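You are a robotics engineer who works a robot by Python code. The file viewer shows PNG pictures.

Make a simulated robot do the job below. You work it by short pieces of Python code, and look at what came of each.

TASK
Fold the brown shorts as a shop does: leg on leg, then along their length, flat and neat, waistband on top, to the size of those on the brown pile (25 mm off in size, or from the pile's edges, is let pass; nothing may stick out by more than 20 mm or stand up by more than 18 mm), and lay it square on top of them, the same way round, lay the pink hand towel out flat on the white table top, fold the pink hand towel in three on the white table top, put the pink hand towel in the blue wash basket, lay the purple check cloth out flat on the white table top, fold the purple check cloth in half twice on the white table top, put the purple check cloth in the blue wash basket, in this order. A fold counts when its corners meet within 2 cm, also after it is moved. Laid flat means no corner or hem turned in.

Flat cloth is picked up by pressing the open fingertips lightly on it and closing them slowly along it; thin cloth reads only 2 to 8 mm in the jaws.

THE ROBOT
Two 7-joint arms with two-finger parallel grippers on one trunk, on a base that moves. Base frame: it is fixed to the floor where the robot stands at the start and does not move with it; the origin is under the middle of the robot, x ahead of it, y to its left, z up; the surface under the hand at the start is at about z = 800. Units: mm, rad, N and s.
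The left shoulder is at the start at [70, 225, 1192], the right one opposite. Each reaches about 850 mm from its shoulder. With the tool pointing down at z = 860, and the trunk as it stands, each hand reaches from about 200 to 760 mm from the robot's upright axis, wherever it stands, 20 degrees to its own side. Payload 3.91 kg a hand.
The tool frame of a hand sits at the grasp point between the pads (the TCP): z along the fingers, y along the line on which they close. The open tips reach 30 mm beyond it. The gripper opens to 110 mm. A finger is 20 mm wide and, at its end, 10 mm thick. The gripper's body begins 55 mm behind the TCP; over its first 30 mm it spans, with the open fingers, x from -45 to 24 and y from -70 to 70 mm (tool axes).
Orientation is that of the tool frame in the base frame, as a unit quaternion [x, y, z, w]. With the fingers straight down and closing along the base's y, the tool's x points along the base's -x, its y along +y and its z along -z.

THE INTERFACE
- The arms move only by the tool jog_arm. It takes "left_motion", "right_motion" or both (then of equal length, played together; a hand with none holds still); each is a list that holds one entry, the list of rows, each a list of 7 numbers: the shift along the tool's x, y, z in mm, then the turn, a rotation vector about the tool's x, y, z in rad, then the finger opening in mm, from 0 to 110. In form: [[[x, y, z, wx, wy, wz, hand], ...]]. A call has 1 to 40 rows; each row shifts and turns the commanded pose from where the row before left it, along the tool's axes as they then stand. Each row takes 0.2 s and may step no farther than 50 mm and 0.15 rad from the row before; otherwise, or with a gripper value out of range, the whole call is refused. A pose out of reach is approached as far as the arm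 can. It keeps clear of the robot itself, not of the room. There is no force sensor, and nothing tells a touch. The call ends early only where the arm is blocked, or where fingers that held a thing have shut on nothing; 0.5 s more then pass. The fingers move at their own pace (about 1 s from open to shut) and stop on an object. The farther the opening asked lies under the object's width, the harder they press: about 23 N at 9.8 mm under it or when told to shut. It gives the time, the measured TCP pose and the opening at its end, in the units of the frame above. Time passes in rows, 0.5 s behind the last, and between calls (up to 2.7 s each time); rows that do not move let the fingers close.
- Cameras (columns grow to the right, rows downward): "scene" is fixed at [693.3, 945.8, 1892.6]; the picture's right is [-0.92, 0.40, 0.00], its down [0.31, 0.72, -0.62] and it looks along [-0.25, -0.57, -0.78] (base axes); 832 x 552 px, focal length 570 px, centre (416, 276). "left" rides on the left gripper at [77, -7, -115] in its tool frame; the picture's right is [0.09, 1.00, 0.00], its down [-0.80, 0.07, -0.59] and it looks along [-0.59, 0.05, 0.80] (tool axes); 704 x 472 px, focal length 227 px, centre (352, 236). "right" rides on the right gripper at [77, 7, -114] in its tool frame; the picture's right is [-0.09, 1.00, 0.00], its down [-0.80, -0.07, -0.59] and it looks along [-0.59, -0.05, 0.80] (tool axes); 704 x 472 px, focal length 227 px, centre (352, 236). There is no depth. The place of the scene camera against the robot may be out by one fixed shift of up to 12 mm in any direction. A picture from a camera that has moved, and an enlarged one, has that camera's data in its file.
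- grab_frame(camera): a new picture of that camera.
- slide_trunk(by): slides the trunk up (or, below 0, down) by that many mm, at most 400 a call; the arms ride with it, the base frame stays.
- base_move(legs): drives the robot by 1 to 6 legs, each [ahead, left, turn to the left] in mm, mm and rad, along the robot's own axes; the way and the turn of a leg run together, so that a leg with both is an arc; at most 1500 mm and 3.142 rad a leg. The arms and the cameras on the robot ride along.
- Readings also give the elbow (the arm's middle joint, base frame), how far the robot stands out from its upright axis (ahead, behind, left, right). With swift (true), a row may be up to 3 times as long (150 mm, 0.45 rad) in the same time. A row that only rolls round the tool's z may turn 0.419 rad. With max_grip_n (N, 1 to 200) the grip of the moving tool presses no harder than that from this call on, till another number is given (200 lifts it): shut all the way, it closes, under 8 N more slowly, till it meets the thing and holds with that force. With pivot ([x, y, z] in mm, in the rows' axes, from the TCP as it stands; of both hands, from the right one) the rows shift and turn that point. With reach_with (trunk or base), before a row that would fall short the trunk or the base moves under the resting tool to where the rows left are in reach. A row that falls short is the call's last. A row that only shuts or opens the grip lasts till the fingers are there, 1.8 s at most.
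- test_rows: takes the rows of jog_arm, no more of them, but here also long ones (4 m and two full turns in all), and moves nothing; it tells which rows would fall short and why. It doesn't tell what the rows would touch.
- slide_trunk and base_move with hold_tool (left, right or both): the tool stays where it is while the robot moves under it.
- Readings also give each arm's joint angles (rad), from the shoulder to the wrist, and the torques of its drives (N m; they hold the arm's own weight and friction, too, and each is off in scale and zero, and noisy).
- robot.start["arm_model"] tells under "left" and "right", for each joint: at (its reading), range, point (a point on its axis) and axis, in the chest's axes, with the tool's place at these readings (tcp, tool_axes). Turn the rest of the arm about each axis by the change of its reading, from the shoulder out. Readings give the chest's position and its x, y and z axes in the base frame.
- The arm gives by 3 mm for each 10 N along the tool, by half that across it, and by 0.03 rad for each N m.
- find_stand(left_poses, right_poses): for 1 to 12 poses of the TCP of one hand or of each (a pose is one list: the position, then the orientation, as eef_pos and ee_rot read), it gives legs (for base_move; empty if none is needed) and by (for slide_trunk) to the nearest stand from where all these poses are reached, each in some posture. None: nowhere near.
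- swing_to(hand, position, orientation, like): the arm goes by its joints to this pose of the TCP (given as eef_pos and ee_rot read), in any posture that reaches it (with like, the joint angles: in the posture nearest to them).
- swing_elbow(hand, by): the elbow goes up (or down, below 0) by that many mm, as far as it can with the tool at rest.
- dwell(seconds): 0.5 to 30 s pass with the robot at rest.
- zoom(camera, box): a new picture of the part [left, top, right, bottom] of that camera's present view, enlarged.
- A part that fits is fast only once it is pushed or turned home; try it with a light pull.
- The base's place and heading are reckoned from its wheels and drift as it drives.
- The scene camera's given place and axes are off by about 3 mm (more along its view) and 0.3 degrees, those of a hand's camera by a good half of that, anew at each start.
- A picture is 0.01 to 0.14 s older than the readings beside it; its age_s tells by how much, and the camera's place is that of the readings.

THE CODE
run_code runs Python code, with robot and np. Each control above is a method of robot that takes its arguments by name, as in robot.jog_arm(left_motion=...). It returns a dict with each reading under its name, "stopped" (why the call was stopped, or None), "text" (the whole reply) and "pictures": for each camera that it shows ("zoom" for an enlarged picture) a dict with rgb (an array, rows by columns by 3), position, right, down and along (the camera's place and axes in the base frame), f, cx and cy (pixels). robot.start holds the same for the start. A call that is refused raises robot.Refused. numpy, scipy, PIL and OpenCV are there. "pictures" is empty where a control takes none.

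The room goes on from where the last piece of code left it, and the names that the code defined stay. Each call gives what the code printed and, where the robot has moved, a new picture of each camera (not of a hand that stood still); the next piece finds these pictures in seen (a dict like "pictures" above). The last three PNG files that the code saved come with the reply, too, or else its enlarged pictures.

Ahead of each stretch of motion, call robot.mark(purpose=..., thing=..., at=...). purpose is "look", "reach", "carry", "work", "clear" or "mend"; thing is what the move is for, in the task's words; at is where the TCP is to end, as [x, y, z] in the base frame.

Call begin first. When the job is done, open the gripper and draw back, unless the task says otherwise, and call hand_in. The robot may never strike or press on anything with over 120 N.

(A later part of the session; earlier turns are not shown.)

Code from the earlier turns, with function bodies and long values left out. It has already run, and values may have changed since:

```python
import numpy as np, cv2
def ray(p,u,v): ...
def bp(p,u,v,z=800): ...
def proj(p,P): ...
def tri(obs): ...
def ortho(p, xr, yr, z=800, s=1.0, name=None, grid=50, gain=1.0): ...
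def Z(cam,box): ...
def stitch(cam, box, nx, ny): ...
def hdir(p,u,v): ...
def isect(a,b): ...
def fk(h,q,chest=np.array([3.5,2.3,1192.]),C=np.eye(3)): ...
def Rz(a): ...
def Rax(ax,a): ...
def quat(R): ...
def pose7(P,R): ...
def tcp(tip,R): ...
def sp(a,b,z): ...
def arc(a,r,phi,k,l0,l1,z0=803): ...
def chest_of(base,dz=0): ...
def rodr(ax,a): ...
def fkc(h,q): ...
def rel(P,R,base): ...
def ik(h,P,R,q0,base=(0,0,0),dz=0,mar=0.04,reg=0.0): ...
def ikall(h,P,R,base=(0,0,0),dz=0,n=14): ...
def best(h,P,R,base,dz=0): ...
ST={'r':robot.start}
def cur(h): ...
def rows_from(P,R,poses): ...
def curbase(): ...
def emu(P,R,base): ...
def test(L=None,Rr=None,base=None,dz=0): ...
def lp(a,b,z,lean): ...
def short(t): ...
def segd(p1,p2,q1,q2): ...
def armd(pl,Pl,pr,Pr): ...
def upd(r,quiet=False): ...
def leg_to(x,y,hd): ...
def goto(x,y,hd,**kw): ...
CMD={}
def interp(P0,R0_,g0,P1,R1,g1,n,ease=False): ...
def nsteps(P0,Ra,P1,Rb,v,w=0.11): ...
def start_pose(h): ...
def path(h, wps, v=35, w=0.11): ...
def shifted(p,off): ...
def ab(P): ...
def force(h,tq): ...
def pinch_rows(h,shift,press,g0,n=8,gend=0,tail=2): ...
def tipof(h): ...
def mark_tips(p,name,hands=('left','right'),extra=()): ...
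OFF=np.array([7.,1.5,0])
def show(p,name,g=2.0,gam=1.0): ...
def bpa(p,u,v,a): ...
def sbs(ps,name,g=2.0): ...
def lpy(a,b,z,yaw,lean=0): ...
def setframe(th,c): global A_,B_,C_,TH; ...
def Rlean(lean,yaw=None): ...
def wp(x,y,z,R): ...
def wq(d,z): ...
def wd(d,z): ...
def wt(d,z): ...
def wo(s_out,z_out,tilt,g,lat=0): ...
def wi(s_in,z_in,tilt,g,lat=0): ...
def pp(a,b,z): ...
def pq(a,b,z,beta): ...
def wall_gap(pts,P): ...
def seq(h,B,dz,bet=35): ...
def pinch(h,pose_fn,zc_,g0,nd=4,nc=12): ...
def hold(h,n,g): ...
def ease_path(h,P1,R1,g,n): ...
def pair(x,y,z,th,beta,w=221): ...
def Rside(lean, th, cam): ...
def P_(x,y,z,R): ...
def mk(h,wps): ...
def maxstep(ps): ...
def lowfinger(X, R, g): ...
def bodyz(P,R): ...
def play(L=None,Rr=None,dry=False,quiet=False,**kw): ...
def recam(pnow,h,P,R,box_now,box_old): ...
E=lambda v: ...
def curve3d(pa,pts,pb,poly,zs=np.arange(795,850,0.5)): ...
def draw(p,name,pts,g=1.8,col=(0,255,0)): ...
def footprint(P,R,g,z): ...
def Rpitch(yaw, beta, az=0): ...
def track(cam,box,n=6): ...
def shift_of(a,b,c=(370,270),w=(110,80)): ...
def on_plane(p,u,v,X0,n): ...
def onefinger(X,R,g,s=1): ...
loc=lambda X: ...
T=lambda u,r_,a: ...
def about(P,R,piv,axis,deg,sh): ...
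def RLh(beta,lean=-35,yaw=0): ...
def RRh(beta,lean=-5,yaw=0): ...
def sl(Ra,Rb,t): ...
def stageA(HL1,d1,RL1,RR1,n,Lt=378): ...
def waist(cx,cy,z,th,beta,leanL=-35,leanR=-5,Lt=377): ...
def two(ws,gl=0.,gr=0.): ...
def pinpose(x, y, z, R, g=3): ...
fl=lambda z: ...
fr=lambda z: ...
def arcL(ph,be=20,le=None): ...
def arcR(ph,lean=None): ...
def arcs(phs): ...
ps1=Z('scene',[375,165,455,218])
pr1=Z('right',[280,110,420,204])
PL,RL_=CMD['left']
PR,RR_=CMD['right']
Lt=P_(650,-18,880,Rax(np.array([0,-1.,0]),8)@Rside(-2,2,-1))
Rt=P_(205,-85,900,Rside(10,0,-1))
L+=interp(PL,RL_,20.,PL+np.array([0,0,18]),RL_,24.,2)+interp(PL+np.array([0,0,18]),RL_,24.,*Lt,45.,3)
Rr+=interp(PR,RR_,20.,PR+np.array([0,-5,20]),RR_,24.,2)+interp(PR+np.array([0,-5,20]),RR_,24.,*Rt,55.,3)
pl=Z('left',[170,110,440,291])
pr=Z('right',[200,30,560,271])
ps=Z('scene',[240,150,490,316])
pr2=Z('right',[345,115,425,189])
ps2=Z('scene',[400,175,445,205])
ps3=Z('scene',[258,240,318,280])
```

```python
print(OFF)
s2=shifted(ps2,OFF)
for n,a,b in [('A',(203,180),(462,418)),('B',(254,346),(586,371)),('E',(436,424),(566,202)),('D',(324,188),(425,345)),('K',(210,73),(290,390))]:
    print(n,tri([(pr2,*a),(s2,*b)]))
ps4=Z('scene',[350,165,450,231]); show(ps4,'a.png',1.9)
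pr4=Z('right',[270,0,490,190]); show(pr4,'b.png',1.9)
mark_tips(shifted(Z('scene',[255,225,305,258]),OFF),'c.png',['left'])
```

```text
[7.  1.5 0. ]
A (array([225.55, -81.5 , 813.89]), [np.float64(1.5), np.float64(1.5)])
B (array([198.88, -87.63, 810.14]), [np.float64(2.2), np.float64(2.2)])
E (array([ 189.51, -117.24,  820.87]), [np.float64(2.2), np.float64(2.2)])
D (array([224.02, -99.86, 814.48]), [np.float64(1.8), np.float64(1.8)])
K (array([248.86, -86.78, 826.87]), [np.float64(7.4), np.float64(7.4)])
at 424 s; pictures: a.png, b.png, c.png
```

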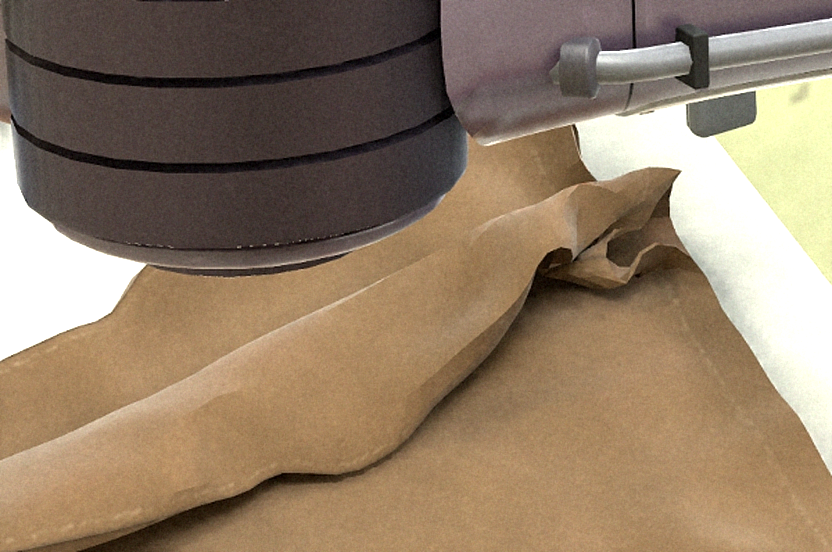

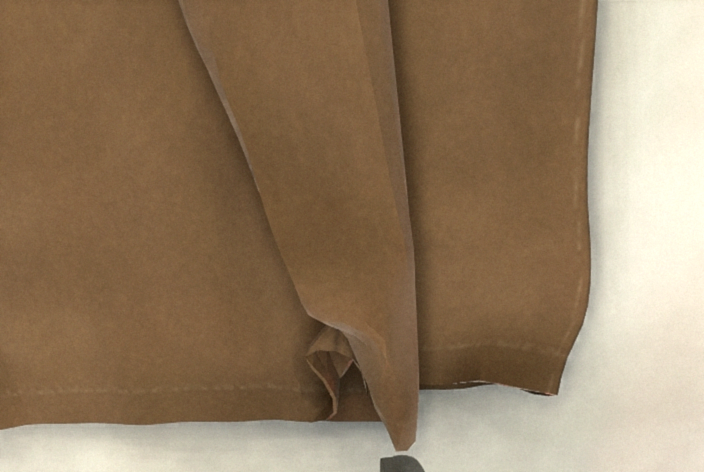

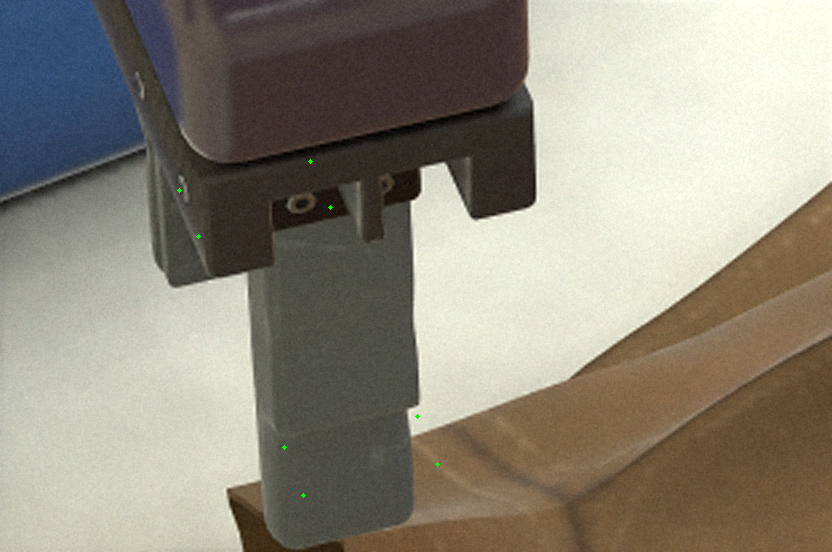

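```python
def tipmid(h,side):
    P,R=cur(h);g=ST['r'][h+'_gripper_width']/2
    # outer tip edge centre of the finger on the +y (side=1) side
    c=[P+R@np.array([0,sy*(g+10),30]) for sy in(-1,1)]
    return max(c,key=lambda q:side*q[1])
pz=Z('scene',[255,225,305,258])
X=tipmid('left',1); print(X, X-bp(pz,343,535,X[2]))
X=tipmid('right',1); print(X, X-bp(ps2,650,127,X[2]))
```

```text
[651.12  12.35 878.09] [ 0.44 -7.2   0.  ]
[204.98 -47.96 906.92] [-1.19 -4.74  0.  ]
at 424 s; pictures: 763_zoom.png
```

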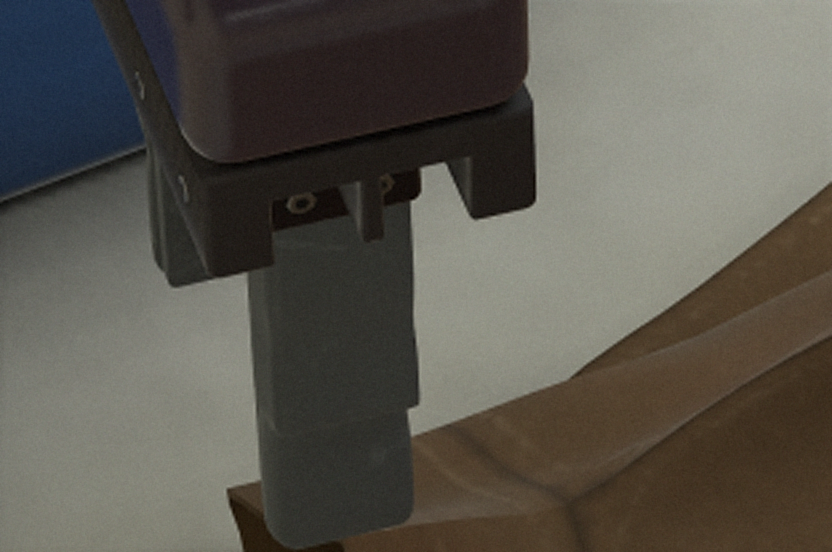

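```python
OFF=np.array([0.,-5.0,0])
s2=shifted(ps2,OFF); s4=shifted(ps4,OFF); s3=shifted(ps3,OFF); sS=shifted(ps,OFF)
for n,a,b in [('A',(203,180),(462,418)),('B',(254,346),(586,371)),('E',(436,424),(566,202)),('D',(324,188),(425,345))]:
    print(n,tri([(pr2,*a),(s2,*b)]))
print('flap edge')
curve3d(pr4,[(182,5),(215,90),(245,160),(280,250),(308,315)],s4,[(283,473),(340,473),(385,457),(425,418),(470,375),(510,320),(535,272),(548,252),(570,250)])
print('L hem corner',bp(pr4,559,395,806), 'L side', bp(pr4,590,260,803),bp(pr4,597,5,803))
print('fold',bp(pr4,415,270,822),bp(pr4,388,5,822))
print('waist: R pleat',tri([(pl,551,160),(s3,143,206)]))
print('seam at band bottom',tri([(pl,487,277),(s3,438,213)]))
print('L corner',bp(pl,572,185,808),'centre',bp(pl,104,121,803),bp(pl,28,158,812))
ortho(sS,(150,720),(-230,180),808,1.6,'a.png',gain=1.6);None
```

```text
A (array([224.25, -81.89, 819.98]), [np.float64(1.4), np.float64(1.4)])
B (array([197.77, -87.98, 815.74]), [np.float64(0.8), np.float64(0.8)])
E (array([ 188.56, -117.12,  826.43]), [np.float64(0.9), np.float64(0.9)])
D (array([222.85, -99.85, 820.89]), [np.float64(1.1), np.float64(1.1)])
flap edge
(182, 5) [325.5 -49.6 810. ] 0.5
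(215, 90) [305.2 -57.4 813. ] 0.5
(245, 160) [286.8 -65.5 816.5] 0.3
(280, 250) [262.2 -77.5 832. ] 0.3
(308, 315) [243.5 -86.5 838.5] 0.4
L hem corner [ 202.79 -178.62  806.  ] L side [ 248.43 -180.7   803.  ] [ 312.43 -168.79  803.  ]
fold [ 252.07 -121.16  822.  ] [ 316.45 -110.92  822.  ]
waist: R pleat (array([663.37, -47.48, 827.1 ]), [np.float64(0.8), np.float64(0.8)])
seam at band bottom (array([614.52, -31.81, 819.47]), [np.float64(0.5), np.float64(0.5)])
L corner [651.74 -60.98 808.  ] centre [655.82 112.82 803.  ] [642.01 136.59 812.  ]
at 424 s; pictures: a.png
```

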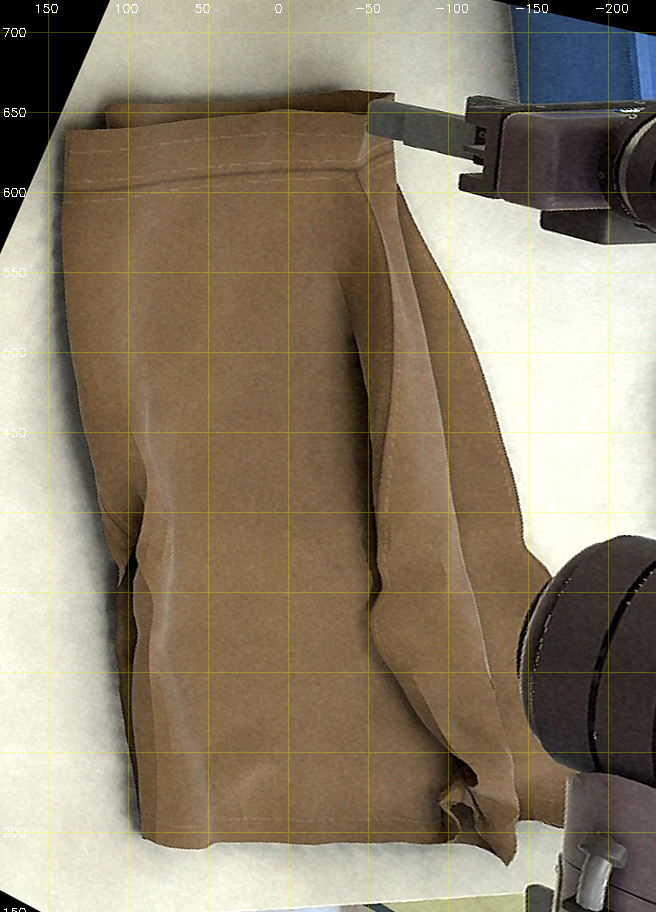

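```python
def RS(le,th=0,be=0): return Rax(np.array([0,-1.,0]),be)@Rside(le,th,-1)
Lw=[(*pinpose(560,-10,872,RS(0,3,4)),15.,3),(*pinpose(475,-12,835,RS(0,5)),0.,3),(*pinpose(472,-16,809.5,RS(0,5)),0.,3)]
Rw=[(*pinpose(245,-60,880,RS(4,2)),20.,3),(*pinpose(276,-42,838,RS(0,4)),0.,3),(*pinpose(277,-44,811,RS(0,4)),0.,3)]
L1=path('left',Lw);R1=path('right',Rw)
L2=path('left',Lw+[(*pinpose(474,-80,811,RS(0,5)),0.,6),(*pinpose(476,-132,810,RS(8,5)),0.,5),(*pinpose(476,-140,850,RS(8,5)),0.,2)])[len(L1):]
R2=path('right',Rw+[(*pinpose(278,-120,812,RS(2,4)),0.,6),(*pinpose(276,-184,810,RS(12,4)),0.,5),(*pinpose(265,-190,850,RS(12,4)),0.,2)])[len(R1):]
print(play(L1+L2,R1+R2,dry=True))
robot.mark(purpose='reach',thing='brown shorts',at=list(R1[-1][0]))
r=play(L1,R1)
pl=Z('left',[200,60,500,261]); show(pl,'a.png',1.8)
pr=Z('right',[200,60,500,261]); show(pr,'b.png',1.8)
ps=Z('scene',[240,150,490,316]); show(ps,'c.png',1.5)
```

```text
every row is in reach
t 426.9 stopped: None base [ -5.2  37.9 -25.3] chest z 1203.6
  left tip [474.3 -17.  808.9] g 0.0 elb [454.0, 245.0, 1217.0] q [1.656, 0.604, -2.014, 1.763, -1.175, -0.007, 0.096]
  right tip [276.6 -42.6 811.4] g 0.0 elb [243.0, -301.0, 1227.0] q [1.674, -0.012, -1.988, 1.955, -1.14, -0.061, -0.147]
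    left err [ 2.3 -1.2 -0.6] [ 0.3  0.  -0.1]
    right err [-0.4  1.3  0.4] [ 0.2  0.  -0.1]
at 427 s; pictures: scene, right, left, a.png, b.png, c.png
```

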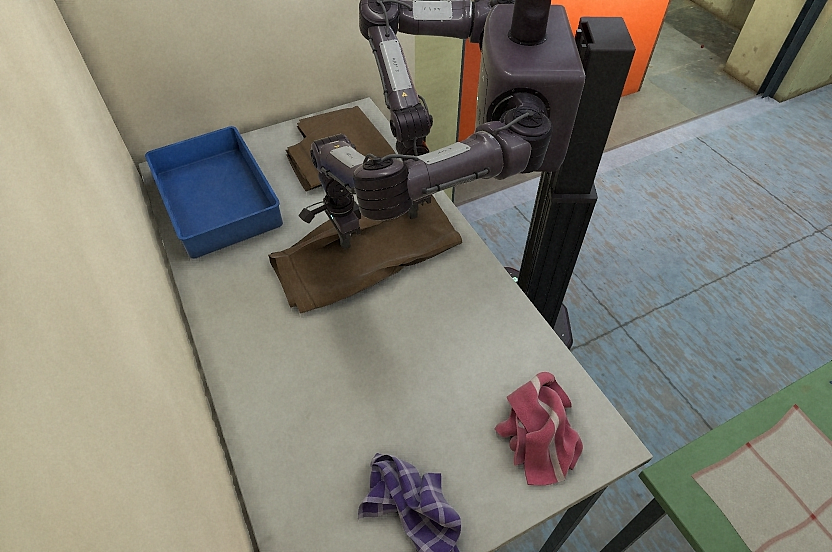

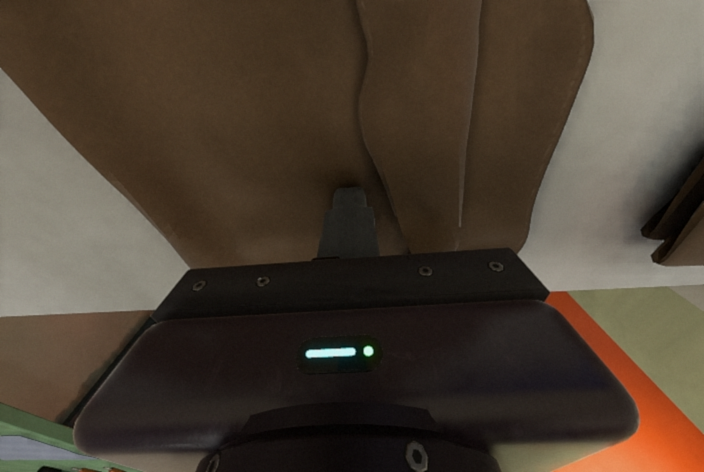

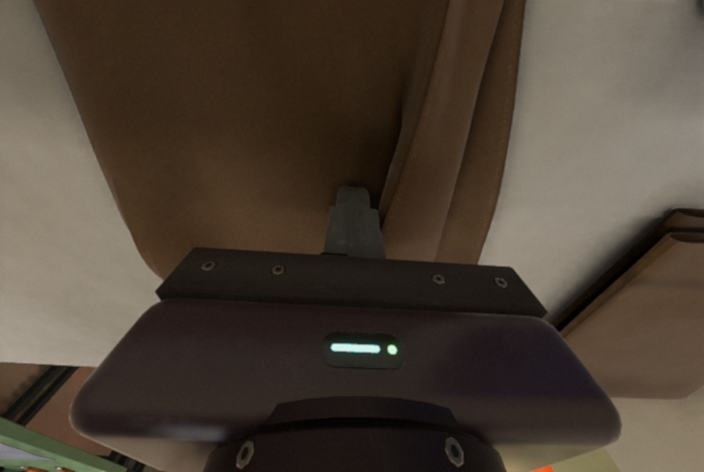

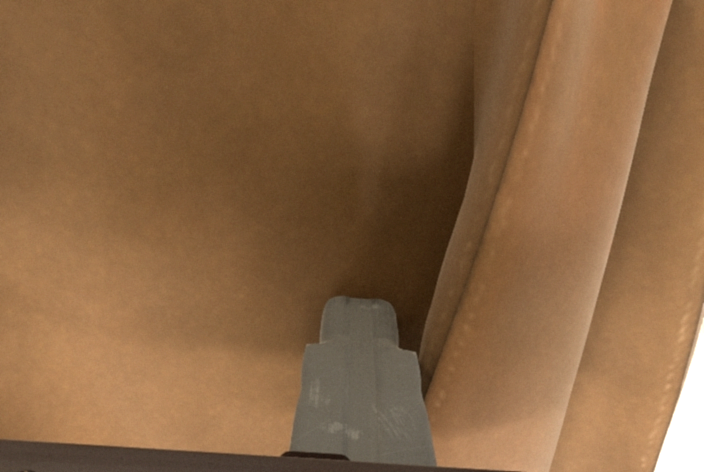

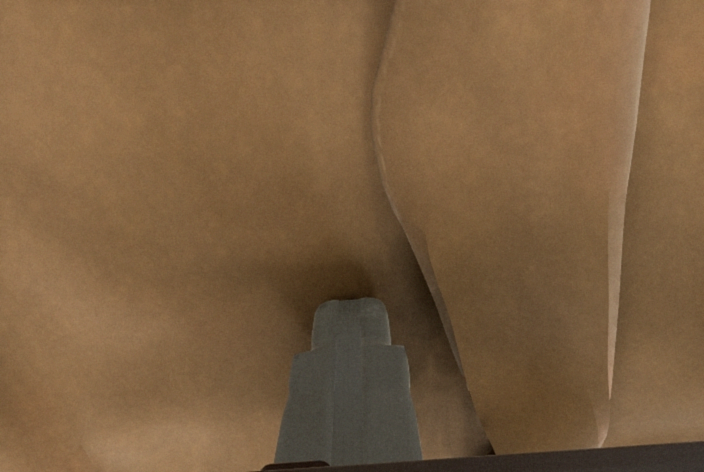

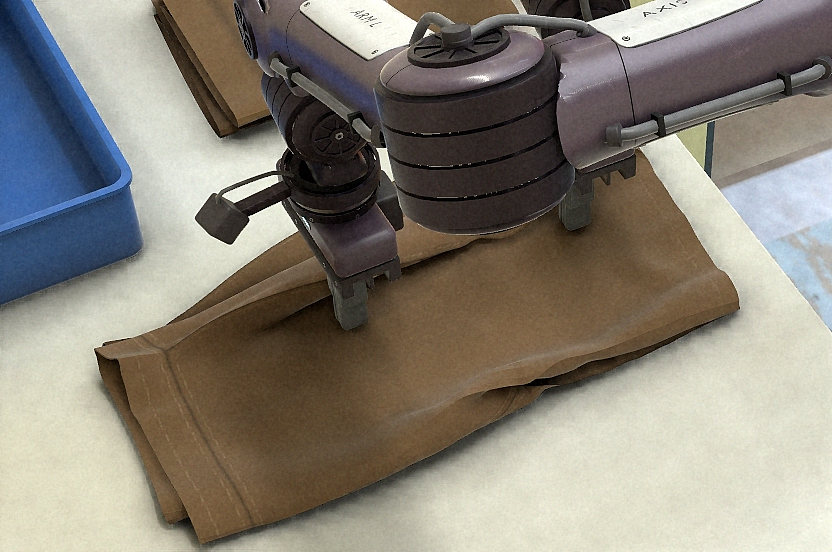

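```python
robot.mark(purpose='work',thing='brown shorts',at=list(R2[-3][0]))
r=play(L2[:-2],R2[:-2])
pl=Z('left',[150,0,520,248]); show(pl,'a.png',1.8)
pr=Z('right',[150,0,520,248]); show(pr,'b.png',1.8)
ps=Z('scene',[240,150,490,316]); show(ps,'c.png',1.5)
```

```text
t 429.7 stopped: None base [ -5.2  37.9 -25.3] chest z 1202.5
  left tip [ 477.  -126.1  811.7] g 0.0 elb [432.0, 97.0, 1220.0] q [1.658, 0.099, -2.065, 1.274, -1.264, 0.239, 0.129]
  right tip [ 274.2 -175.5  812.7] g 0.0 elb [130.0, -441.0, 1238.0] q [1.751, 0.59, -2.147, 2.094, -0.916, 0.023, -0.651]
    left err [ 1.7 -2.1  0.6] [-0.2  0.1 -0.1]
    right err [-1.2  0.4  1.1] [-0.1  0.   0.2]
at 430 s; pictures: scene, right, left, a.png, b.png, c.png
```

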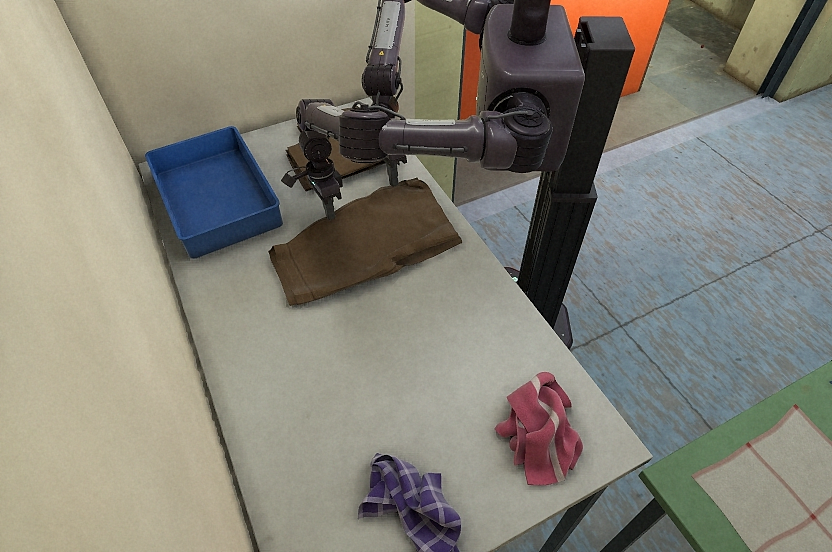

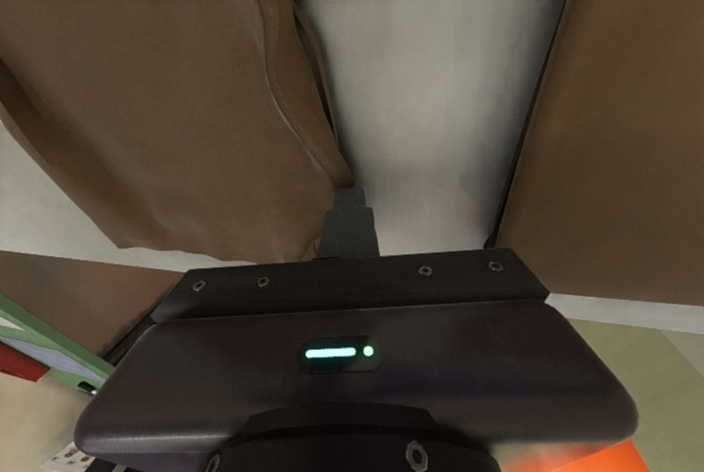

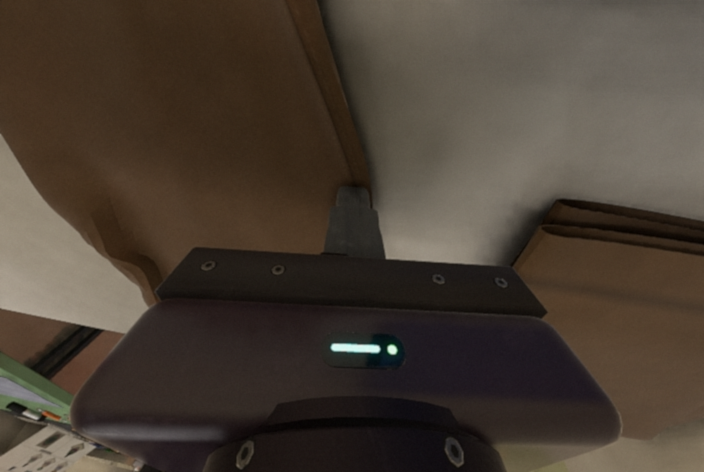

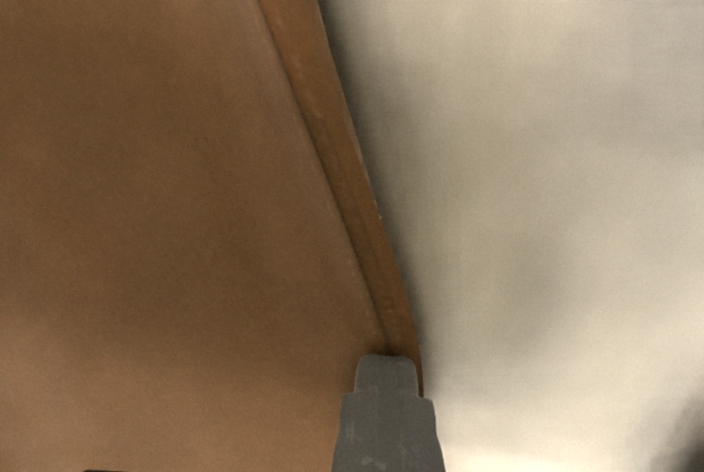

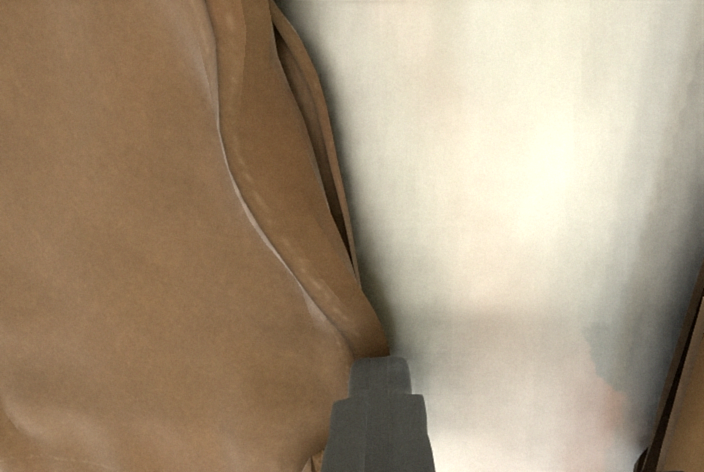

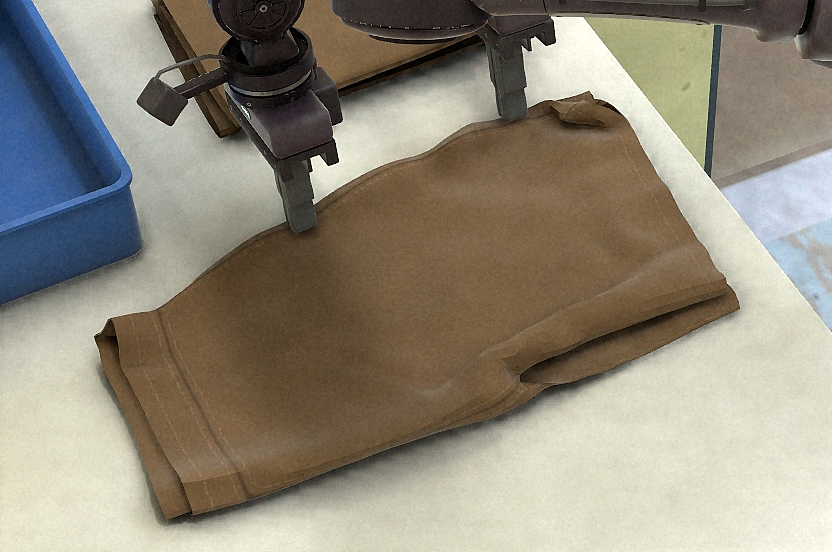

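```python
Lt=P_(625,-40,880,RS(0,4,8)); Rt=P_(212,-150,885,RS(8,0))
L=path('left',[(*pinpose(478,-134,835,RS(8,5)),0.,2),(*Lt,40.,5)])
Rr=path('right',[(*pinpose(276,-186,838,RS(12,4)),0.,2),(*Rt,45.,5)])
print(play(L,Rr,dry=True))
robot.mark(purpose='reach',thing='brown shorts',at=list(Rt[0]))
r=play(L,Rr)
pl=Z('left',[170,90,440,271]); show(pl,'a.png',1.8)
pr=Z('right',[270,100,430,207]); show(pr,'b.png',1.8)
ps=Z('scene',[240,150,490,316]); show(ps,'c.png',1.5)
```

```text
every row is in reach
t 432.4 stopped: None base [ -5.2  37.9 -25.3] chest z 1204.3
  left tip [625.7 -41.1 880.2] g 40.0 elb [447.0, 196.0, 1273.0] q [1.857, 0.424, -2.183, 1.333, -1.119, 0.225, -0.143]
  right tip [ 211.4 -148.5  885.5] g 44.6 elb [118.0, -439.0, 1281.0] q [1.909, 0.609, -2.016, 2.429, -1.068, 0.03, -0.255]
    left err [ 0.7 -1.3  0.2] [ 0.3 -0.   0.2]
    right err [-0.7  1.5  0.5] [ 0.  -0.1  0.2]
at 432 s; pictures: scene, right, left, a.png, b.png, c.png
```

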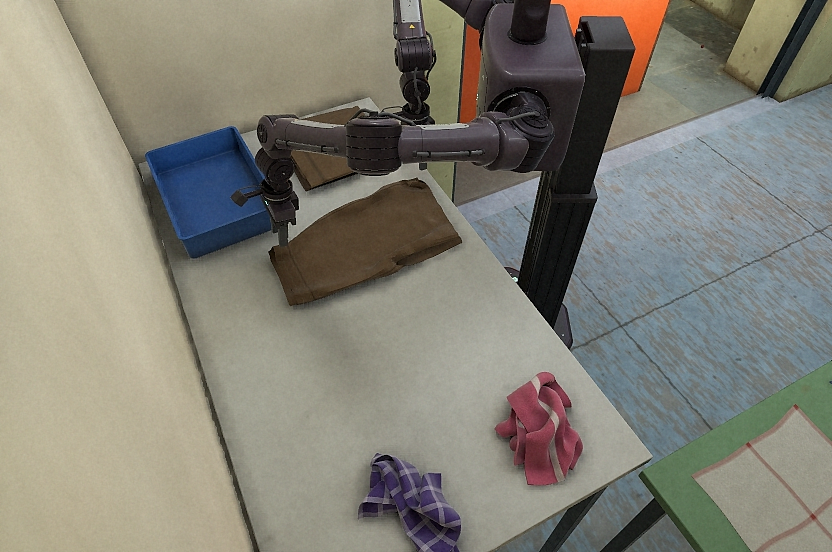

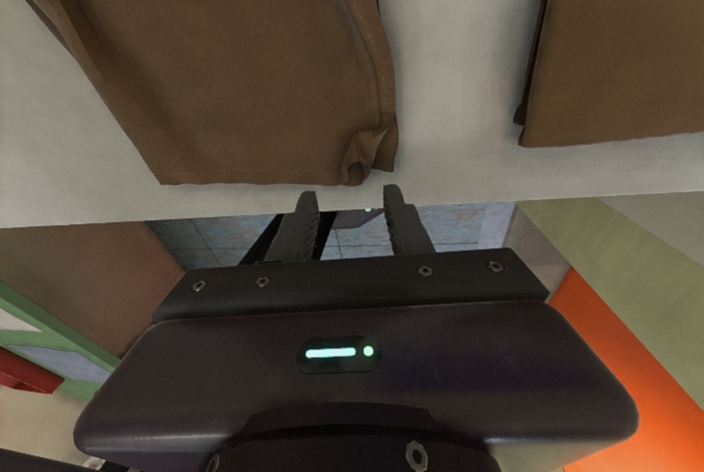

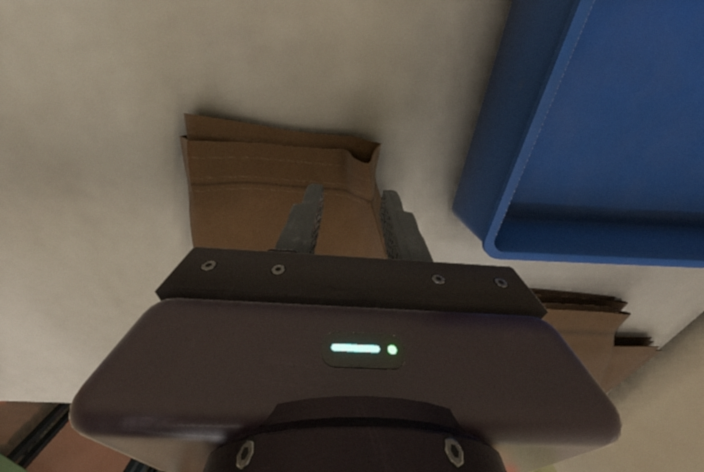

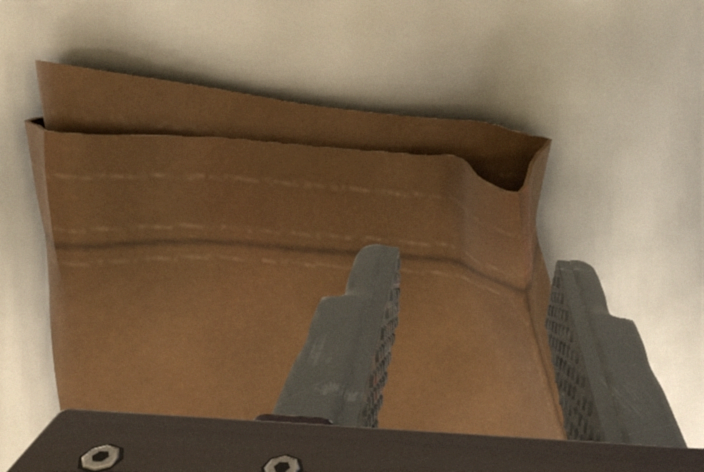

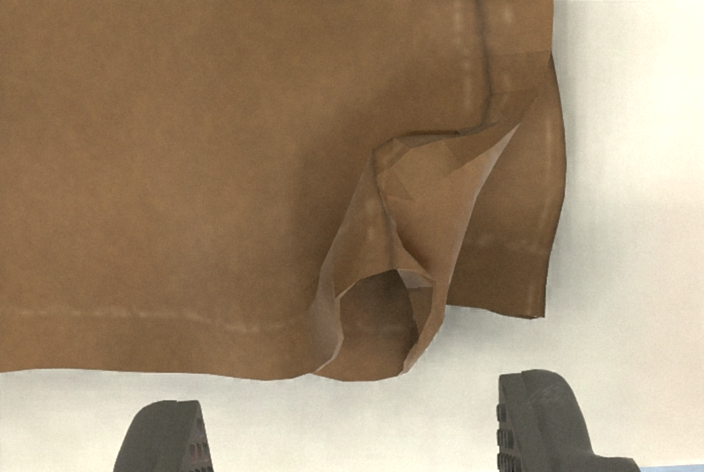

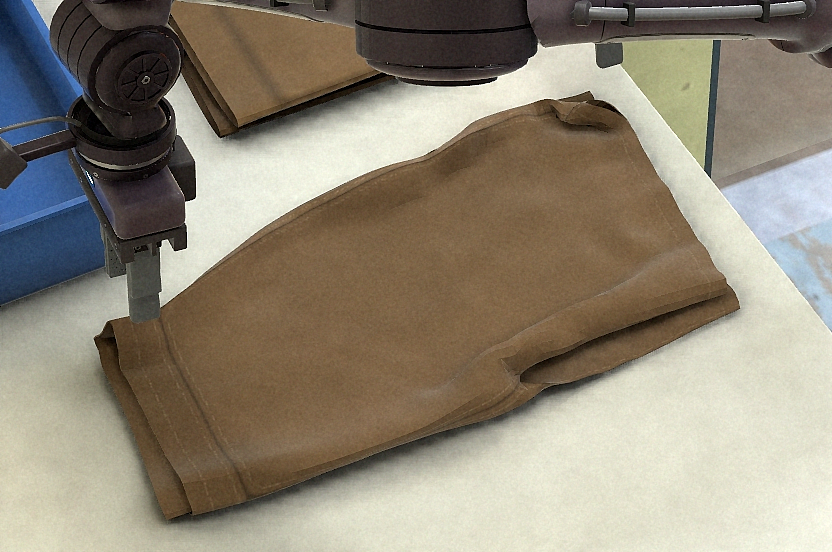

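```python
ps2=Z('scene',[400,170,436,194]); show(ps2,'a.png',2.0); s2=shifted(ps2,OFF)
ortho(shifted(ps,OFF),(150,720),(-230,180),806,1.6,'b.png',gain=1.6);None
for z in (812,820,828):
    print(z,[bp(pr,*q,z).round(0) for q in [(392,270),(337,297),(437,283),(375,150),(403,373),(315,373)]])
print(bp(pr,544,317,805),bp(pr,552,55,806),bp(pr,488,100,807))
```

```text
812 [array([ 218., -146.,  812.]), array([ 212., -133.,  812.]), array([ 214., -155.,  812.]), array([ 242., -144.,  812.]), array([ 194., -146.,  812.]), array([ 194., -126.,  812.])]
820 [array([ 220., -147.,  820.]), array([ 215., -134.,  820.]), array([ 217., -156.,  820.]), array([ 244., -145.,  820.]), array([ 197., -148.,  820.]), array([ 198., -127.,  820.])]
828 [array([ 223., -148.,  828.]), array([ 218., -136.,  828.]), array([ 220., -157.,  828.]), array([ 246., -146.,  828.]), array([ 201., -149.,  828.]), array([ 201., -129.,  828.])]
[ 203.25 -178.57  805.  ] [ 256.31 -178.86  806.  ] [ 249.25 -166.45  807.  ]
at 432 s; pictures: a.png, b.png
```

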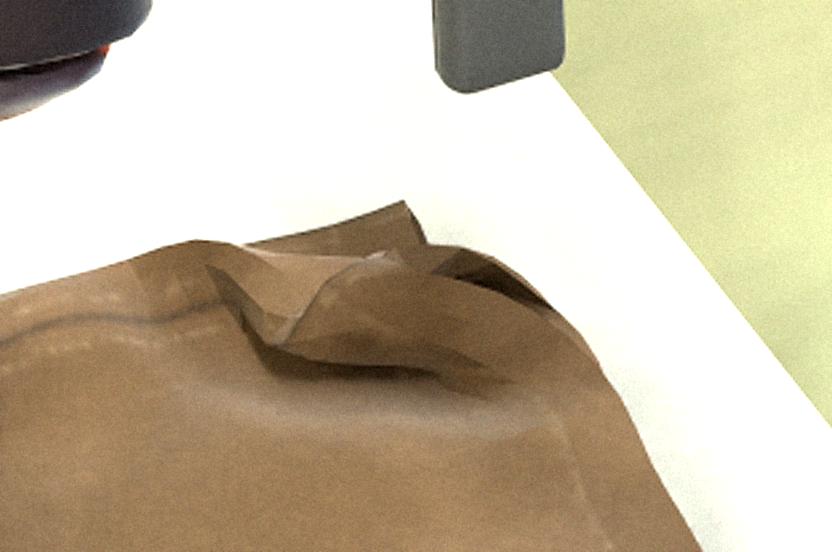

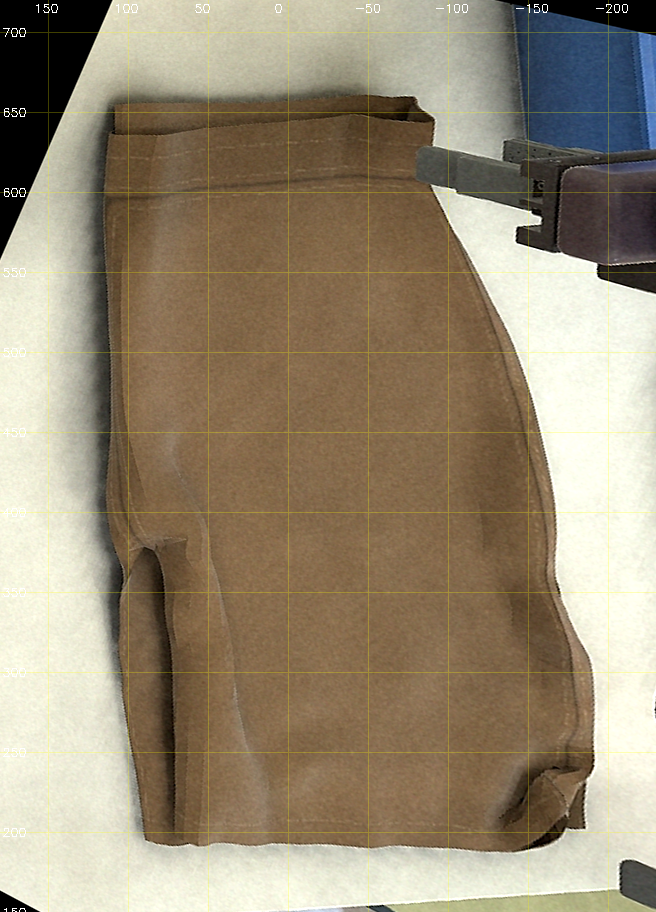

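```python
print('seam end',tri([(pr,392,270),(s2,372,260)]),'kink',tri([(pr,375,150),(s2,275,345)]))
ps3=Z('scene',[258,235,300,263]); show(ps3,'a.png',2.0); s3=shifted(ps3,OFF)
pl3=Z('left',[320,125,400,179]); show(pl3,'b.png',2.0)
ps5=Z('scene',[275,280,323,312]); show(ps5,'c.png',2.0); s5=shifted(ps5,OFF)
```

```text
seam end (array([ 223.85, -148.06,  830.21]), [np.float64(0.2), np.float64(0.2)]) kink (array([ 243.86, -144.85,  820.36]), [np.float64(0.2), np.float64(0.2)])
at 432 s; pictures: a.png, b.png, c.png
```

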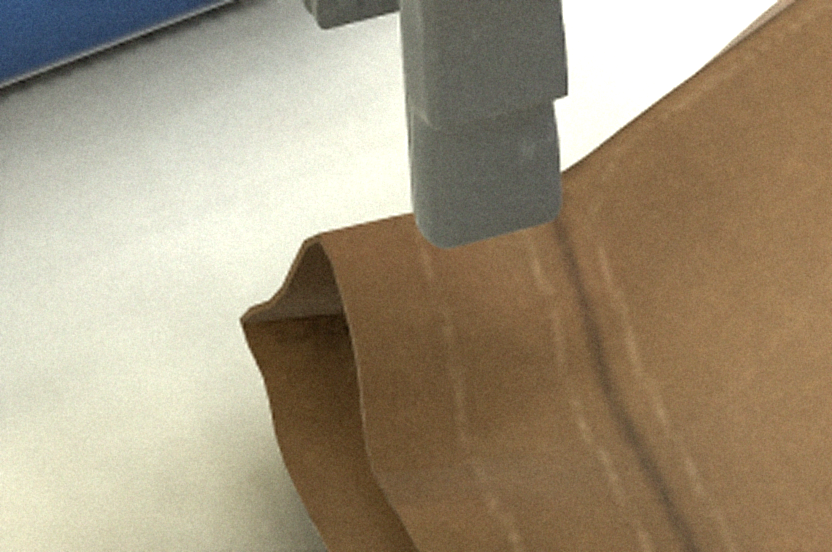

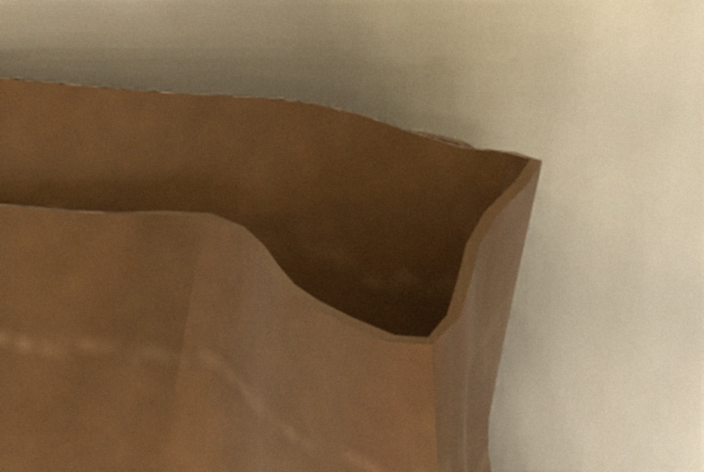

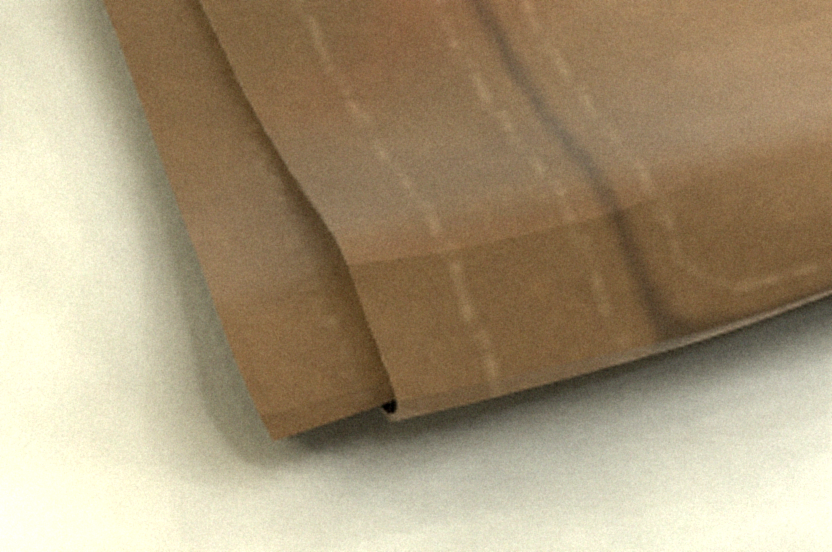

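```python
for n,a,b in [('pleat',(540,160),(242,320)),('seam',(432,340),(318,238)),('bump',(215,212),(372,470))]:
    print(n,tri([(pl3,*a),(s3,*b)]))
print('back centre',tri([(pl,37,61),(s5,274,438)]),'front centre',tri([(pl,26,122),(s5,394,420)]),'front crease',tri([(pl,47,130),(s5,350,262)]))
print(bp(pl3,450,140,806))
```

```text
pleat (array([660.88, -61.97, 822.88]), [np.float64(0.8), np.float64(0.8)])
seam (array([646.46, -51.9 , 846.11]), [np.float64(0.5), np.float64(0.5)])
bump (array([649.95, -30.7 , 815.46]), [np.float64(0.9), np.float64(0.9)])
back centre (array([655.95, 110.67, 808.69]), [np.float64(1.6), np.float64(1.6)]) front centre (array([637.75, 116.29, 811.18]), [np.float64(0.3), np.float64(0.3)]) front crease (array([638.01,  99.3 , 827.86]), [np.float64(1.7), np.float64(1.7)])
[660.67 -54.52 806.  ]
at 432 s; pictures: none, as the robot has not moved
```

```python
def rr(x,y,z,le=0): return (*pinpose(x,y,z,RS(le,-37)),0.)
def ll(x,y,z,le=-8): return (*pinpose(x,y,z,RS(le,3,6)),0.)
Lw=[(*pinpose(638,-10,850,RS(-4,3,6)),10.,3),(*ll(640,-4,812),3),(*ll(640,-36,812),4),(*ll(641,-62,808),4),(*ll(641,-66,805),2),(*ll(641,-66,805),1)]
Rw=[(*pinpose(244,-120,858,RS(3,-20)),10.,3),(*rr(252,-115,812.5),3),(*rr(226,-151,812),4),(*rr(205,-180,807,6),4),(*rr(203,-183,804.5,6),2),(*rr(203,-183,804.5,6),1)]
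L=path('left',Lw);Rr=path('right',Rw)
print(maxstep(L),maxstep(Rr),play(L,Rr,dry=True))
P,R=L[-1][:2]; print([(P+R@np.array([x,y,-55])).round(0) for x in(-45,24) for y in (-70,70)])
robot.mark(purpose='work',thing='brown shorts',at=list(Rr[-1][0]))
r=play(L,Rr)
pl=Z('left',[200,90,470,271]); show(pl,'a.png',1.8)
pr=Z('right',[220,90,490,271]); show(pr,'b.png',1.8)
ps=Z('scene',[240,150,490,316]); show(ps,'c.png',1.5)
```

```text
(np.float64(0.026), np.float64(14.7)) (np.float64(0.12), np.float64(17.6)) every row is in reach
[array([594.,   5., 876.]), array([ 599., -133.,  896.]), array([662.,   9., 883.]), array([ 667., -130.,  903.])]
t 436.6 stopped: None base [ -5.2  37.9 -25.3] chest z 1203.2
  left tip [651.2 -74.6 808.1] g 0.0 elb [453.0, 178.0, 1216.0] q [1.655, 0.377, -2.164, 1.101, -0.915, 0.25, -0.26]
  right tip [ 207.6 -175.7  805.6] g 0.0 elb [122.0, -448.0, 1228.0] q [1.714, 0.625, -2.183, 2.346, -0.991, -0.305, 0.222]
    left err [ 0.7 -1.   1. ] [ 0.1 -0.1 -0. ]
    right err [-0.4  0.9  0.2] [-0.1 -0.1  0.1]
at 437 s; pictures: scene, right, left, a.png, b.png, c.png
```

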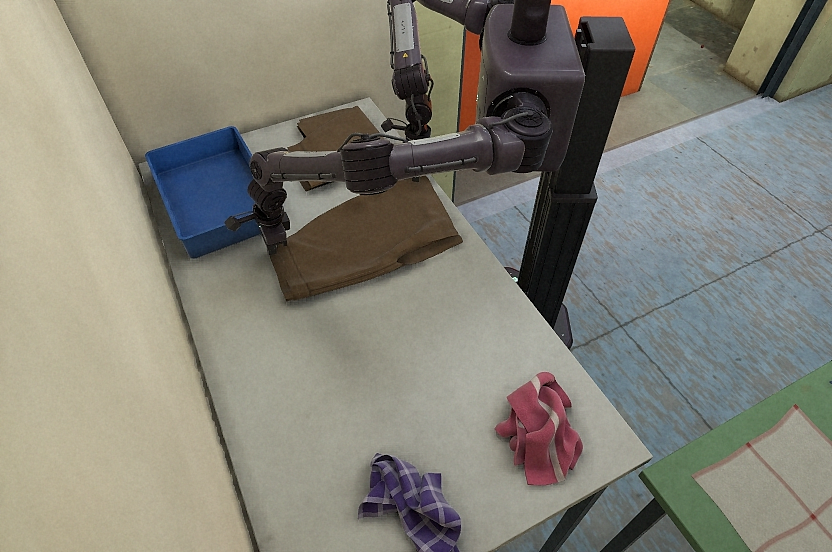

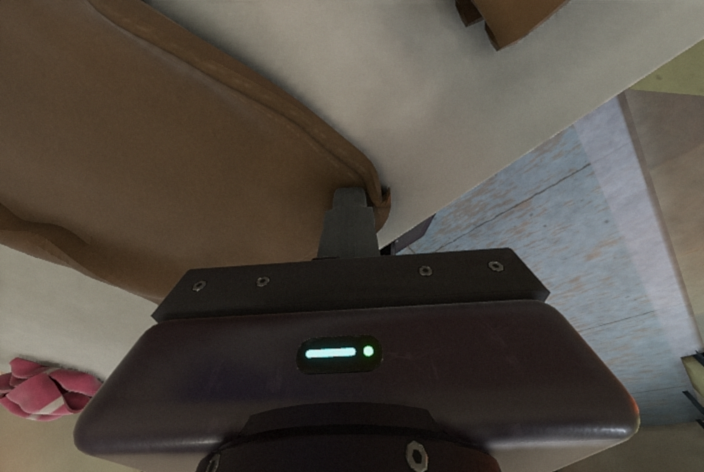

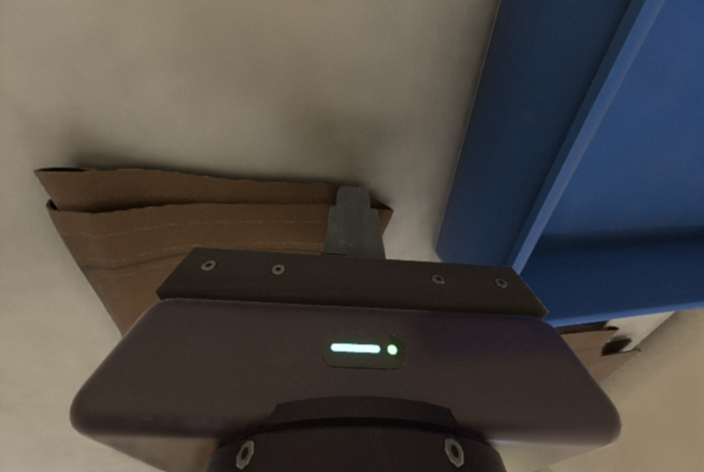

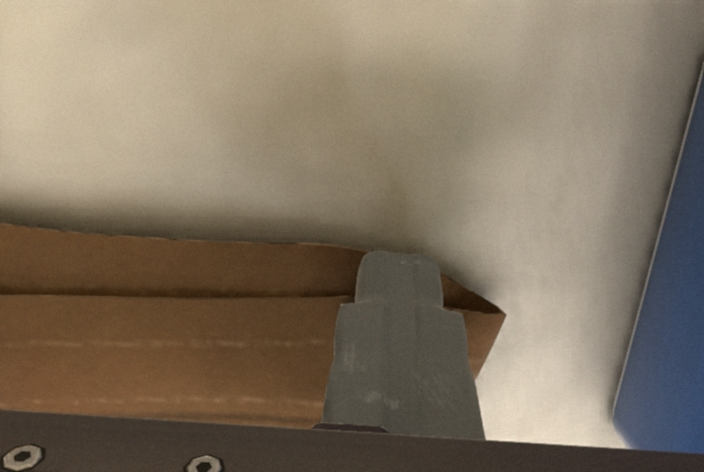

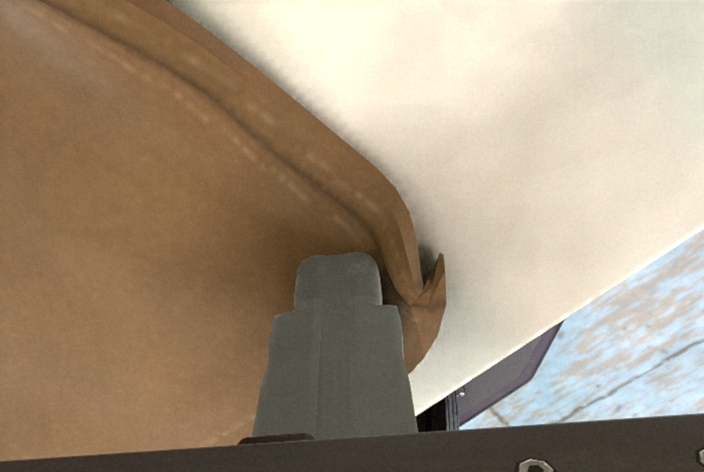

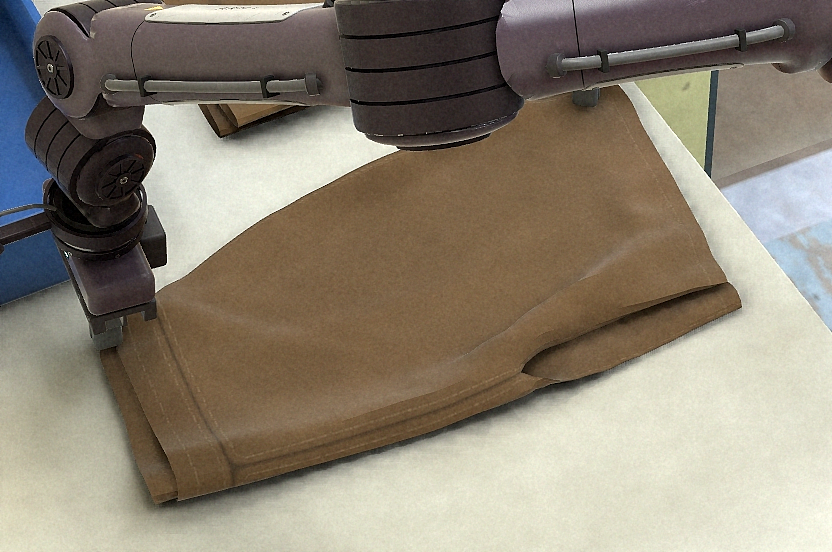

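```python
Lt=P_(585,60,900,RS(0,3,4)); Rt=P_(225,-165,890,RS(6,-10))
L=path('left',[(*ll(640,-60,835),2),(*Lt,30.,5)])
Rr=path('right',[(*rr(205,-181,835,6),2),(*Rt,30.,5)])
print(play(L,Rr,dry=True))
robot.mark(purpose='clear',thing='brown shorts',at=list(Lt[0]))
r=play(L,Rr)
pl=Z('left',[200,30,560,271]); show(pl,'a.png',1.8)
pr=Z('right',[270,100,450,221]); show(pr,'b.png',1.8)
ps=Z('scene',[240,150,490,316]); ortho(shifted(ps,OFF),(150,720),(-250,180),806,1.6,'c.png',gain=1.6);None
```

```text
every row is in reach
t 438.6 stopped: None base [ -5.2  37.9 -25.3] chest z 1204.0
  left tip [586.4  58.4 900.1] g 29.9 elb [431.0, 301.0, 1286.0] q [1.99, 0.766, -2.201, 1.67, -1.19, 0.19, -0.215]
  right tip [ 224.8 -165.1  890.1] g 29.5 elb [113.0, -440.0, 1289.0] q [1.946, 0.62, -2.028, 2.403, -1.087, 0.045, -0.113]
    left err [ 1.3 -1.6  0.1] [-0.  -0.1  0.2]
    right err [-0.3 -0.1  0.1] [ 0.1 -0.1  0.1]
at 439 s; pictures: scene, right, left, a.png, b.png, c.png
```

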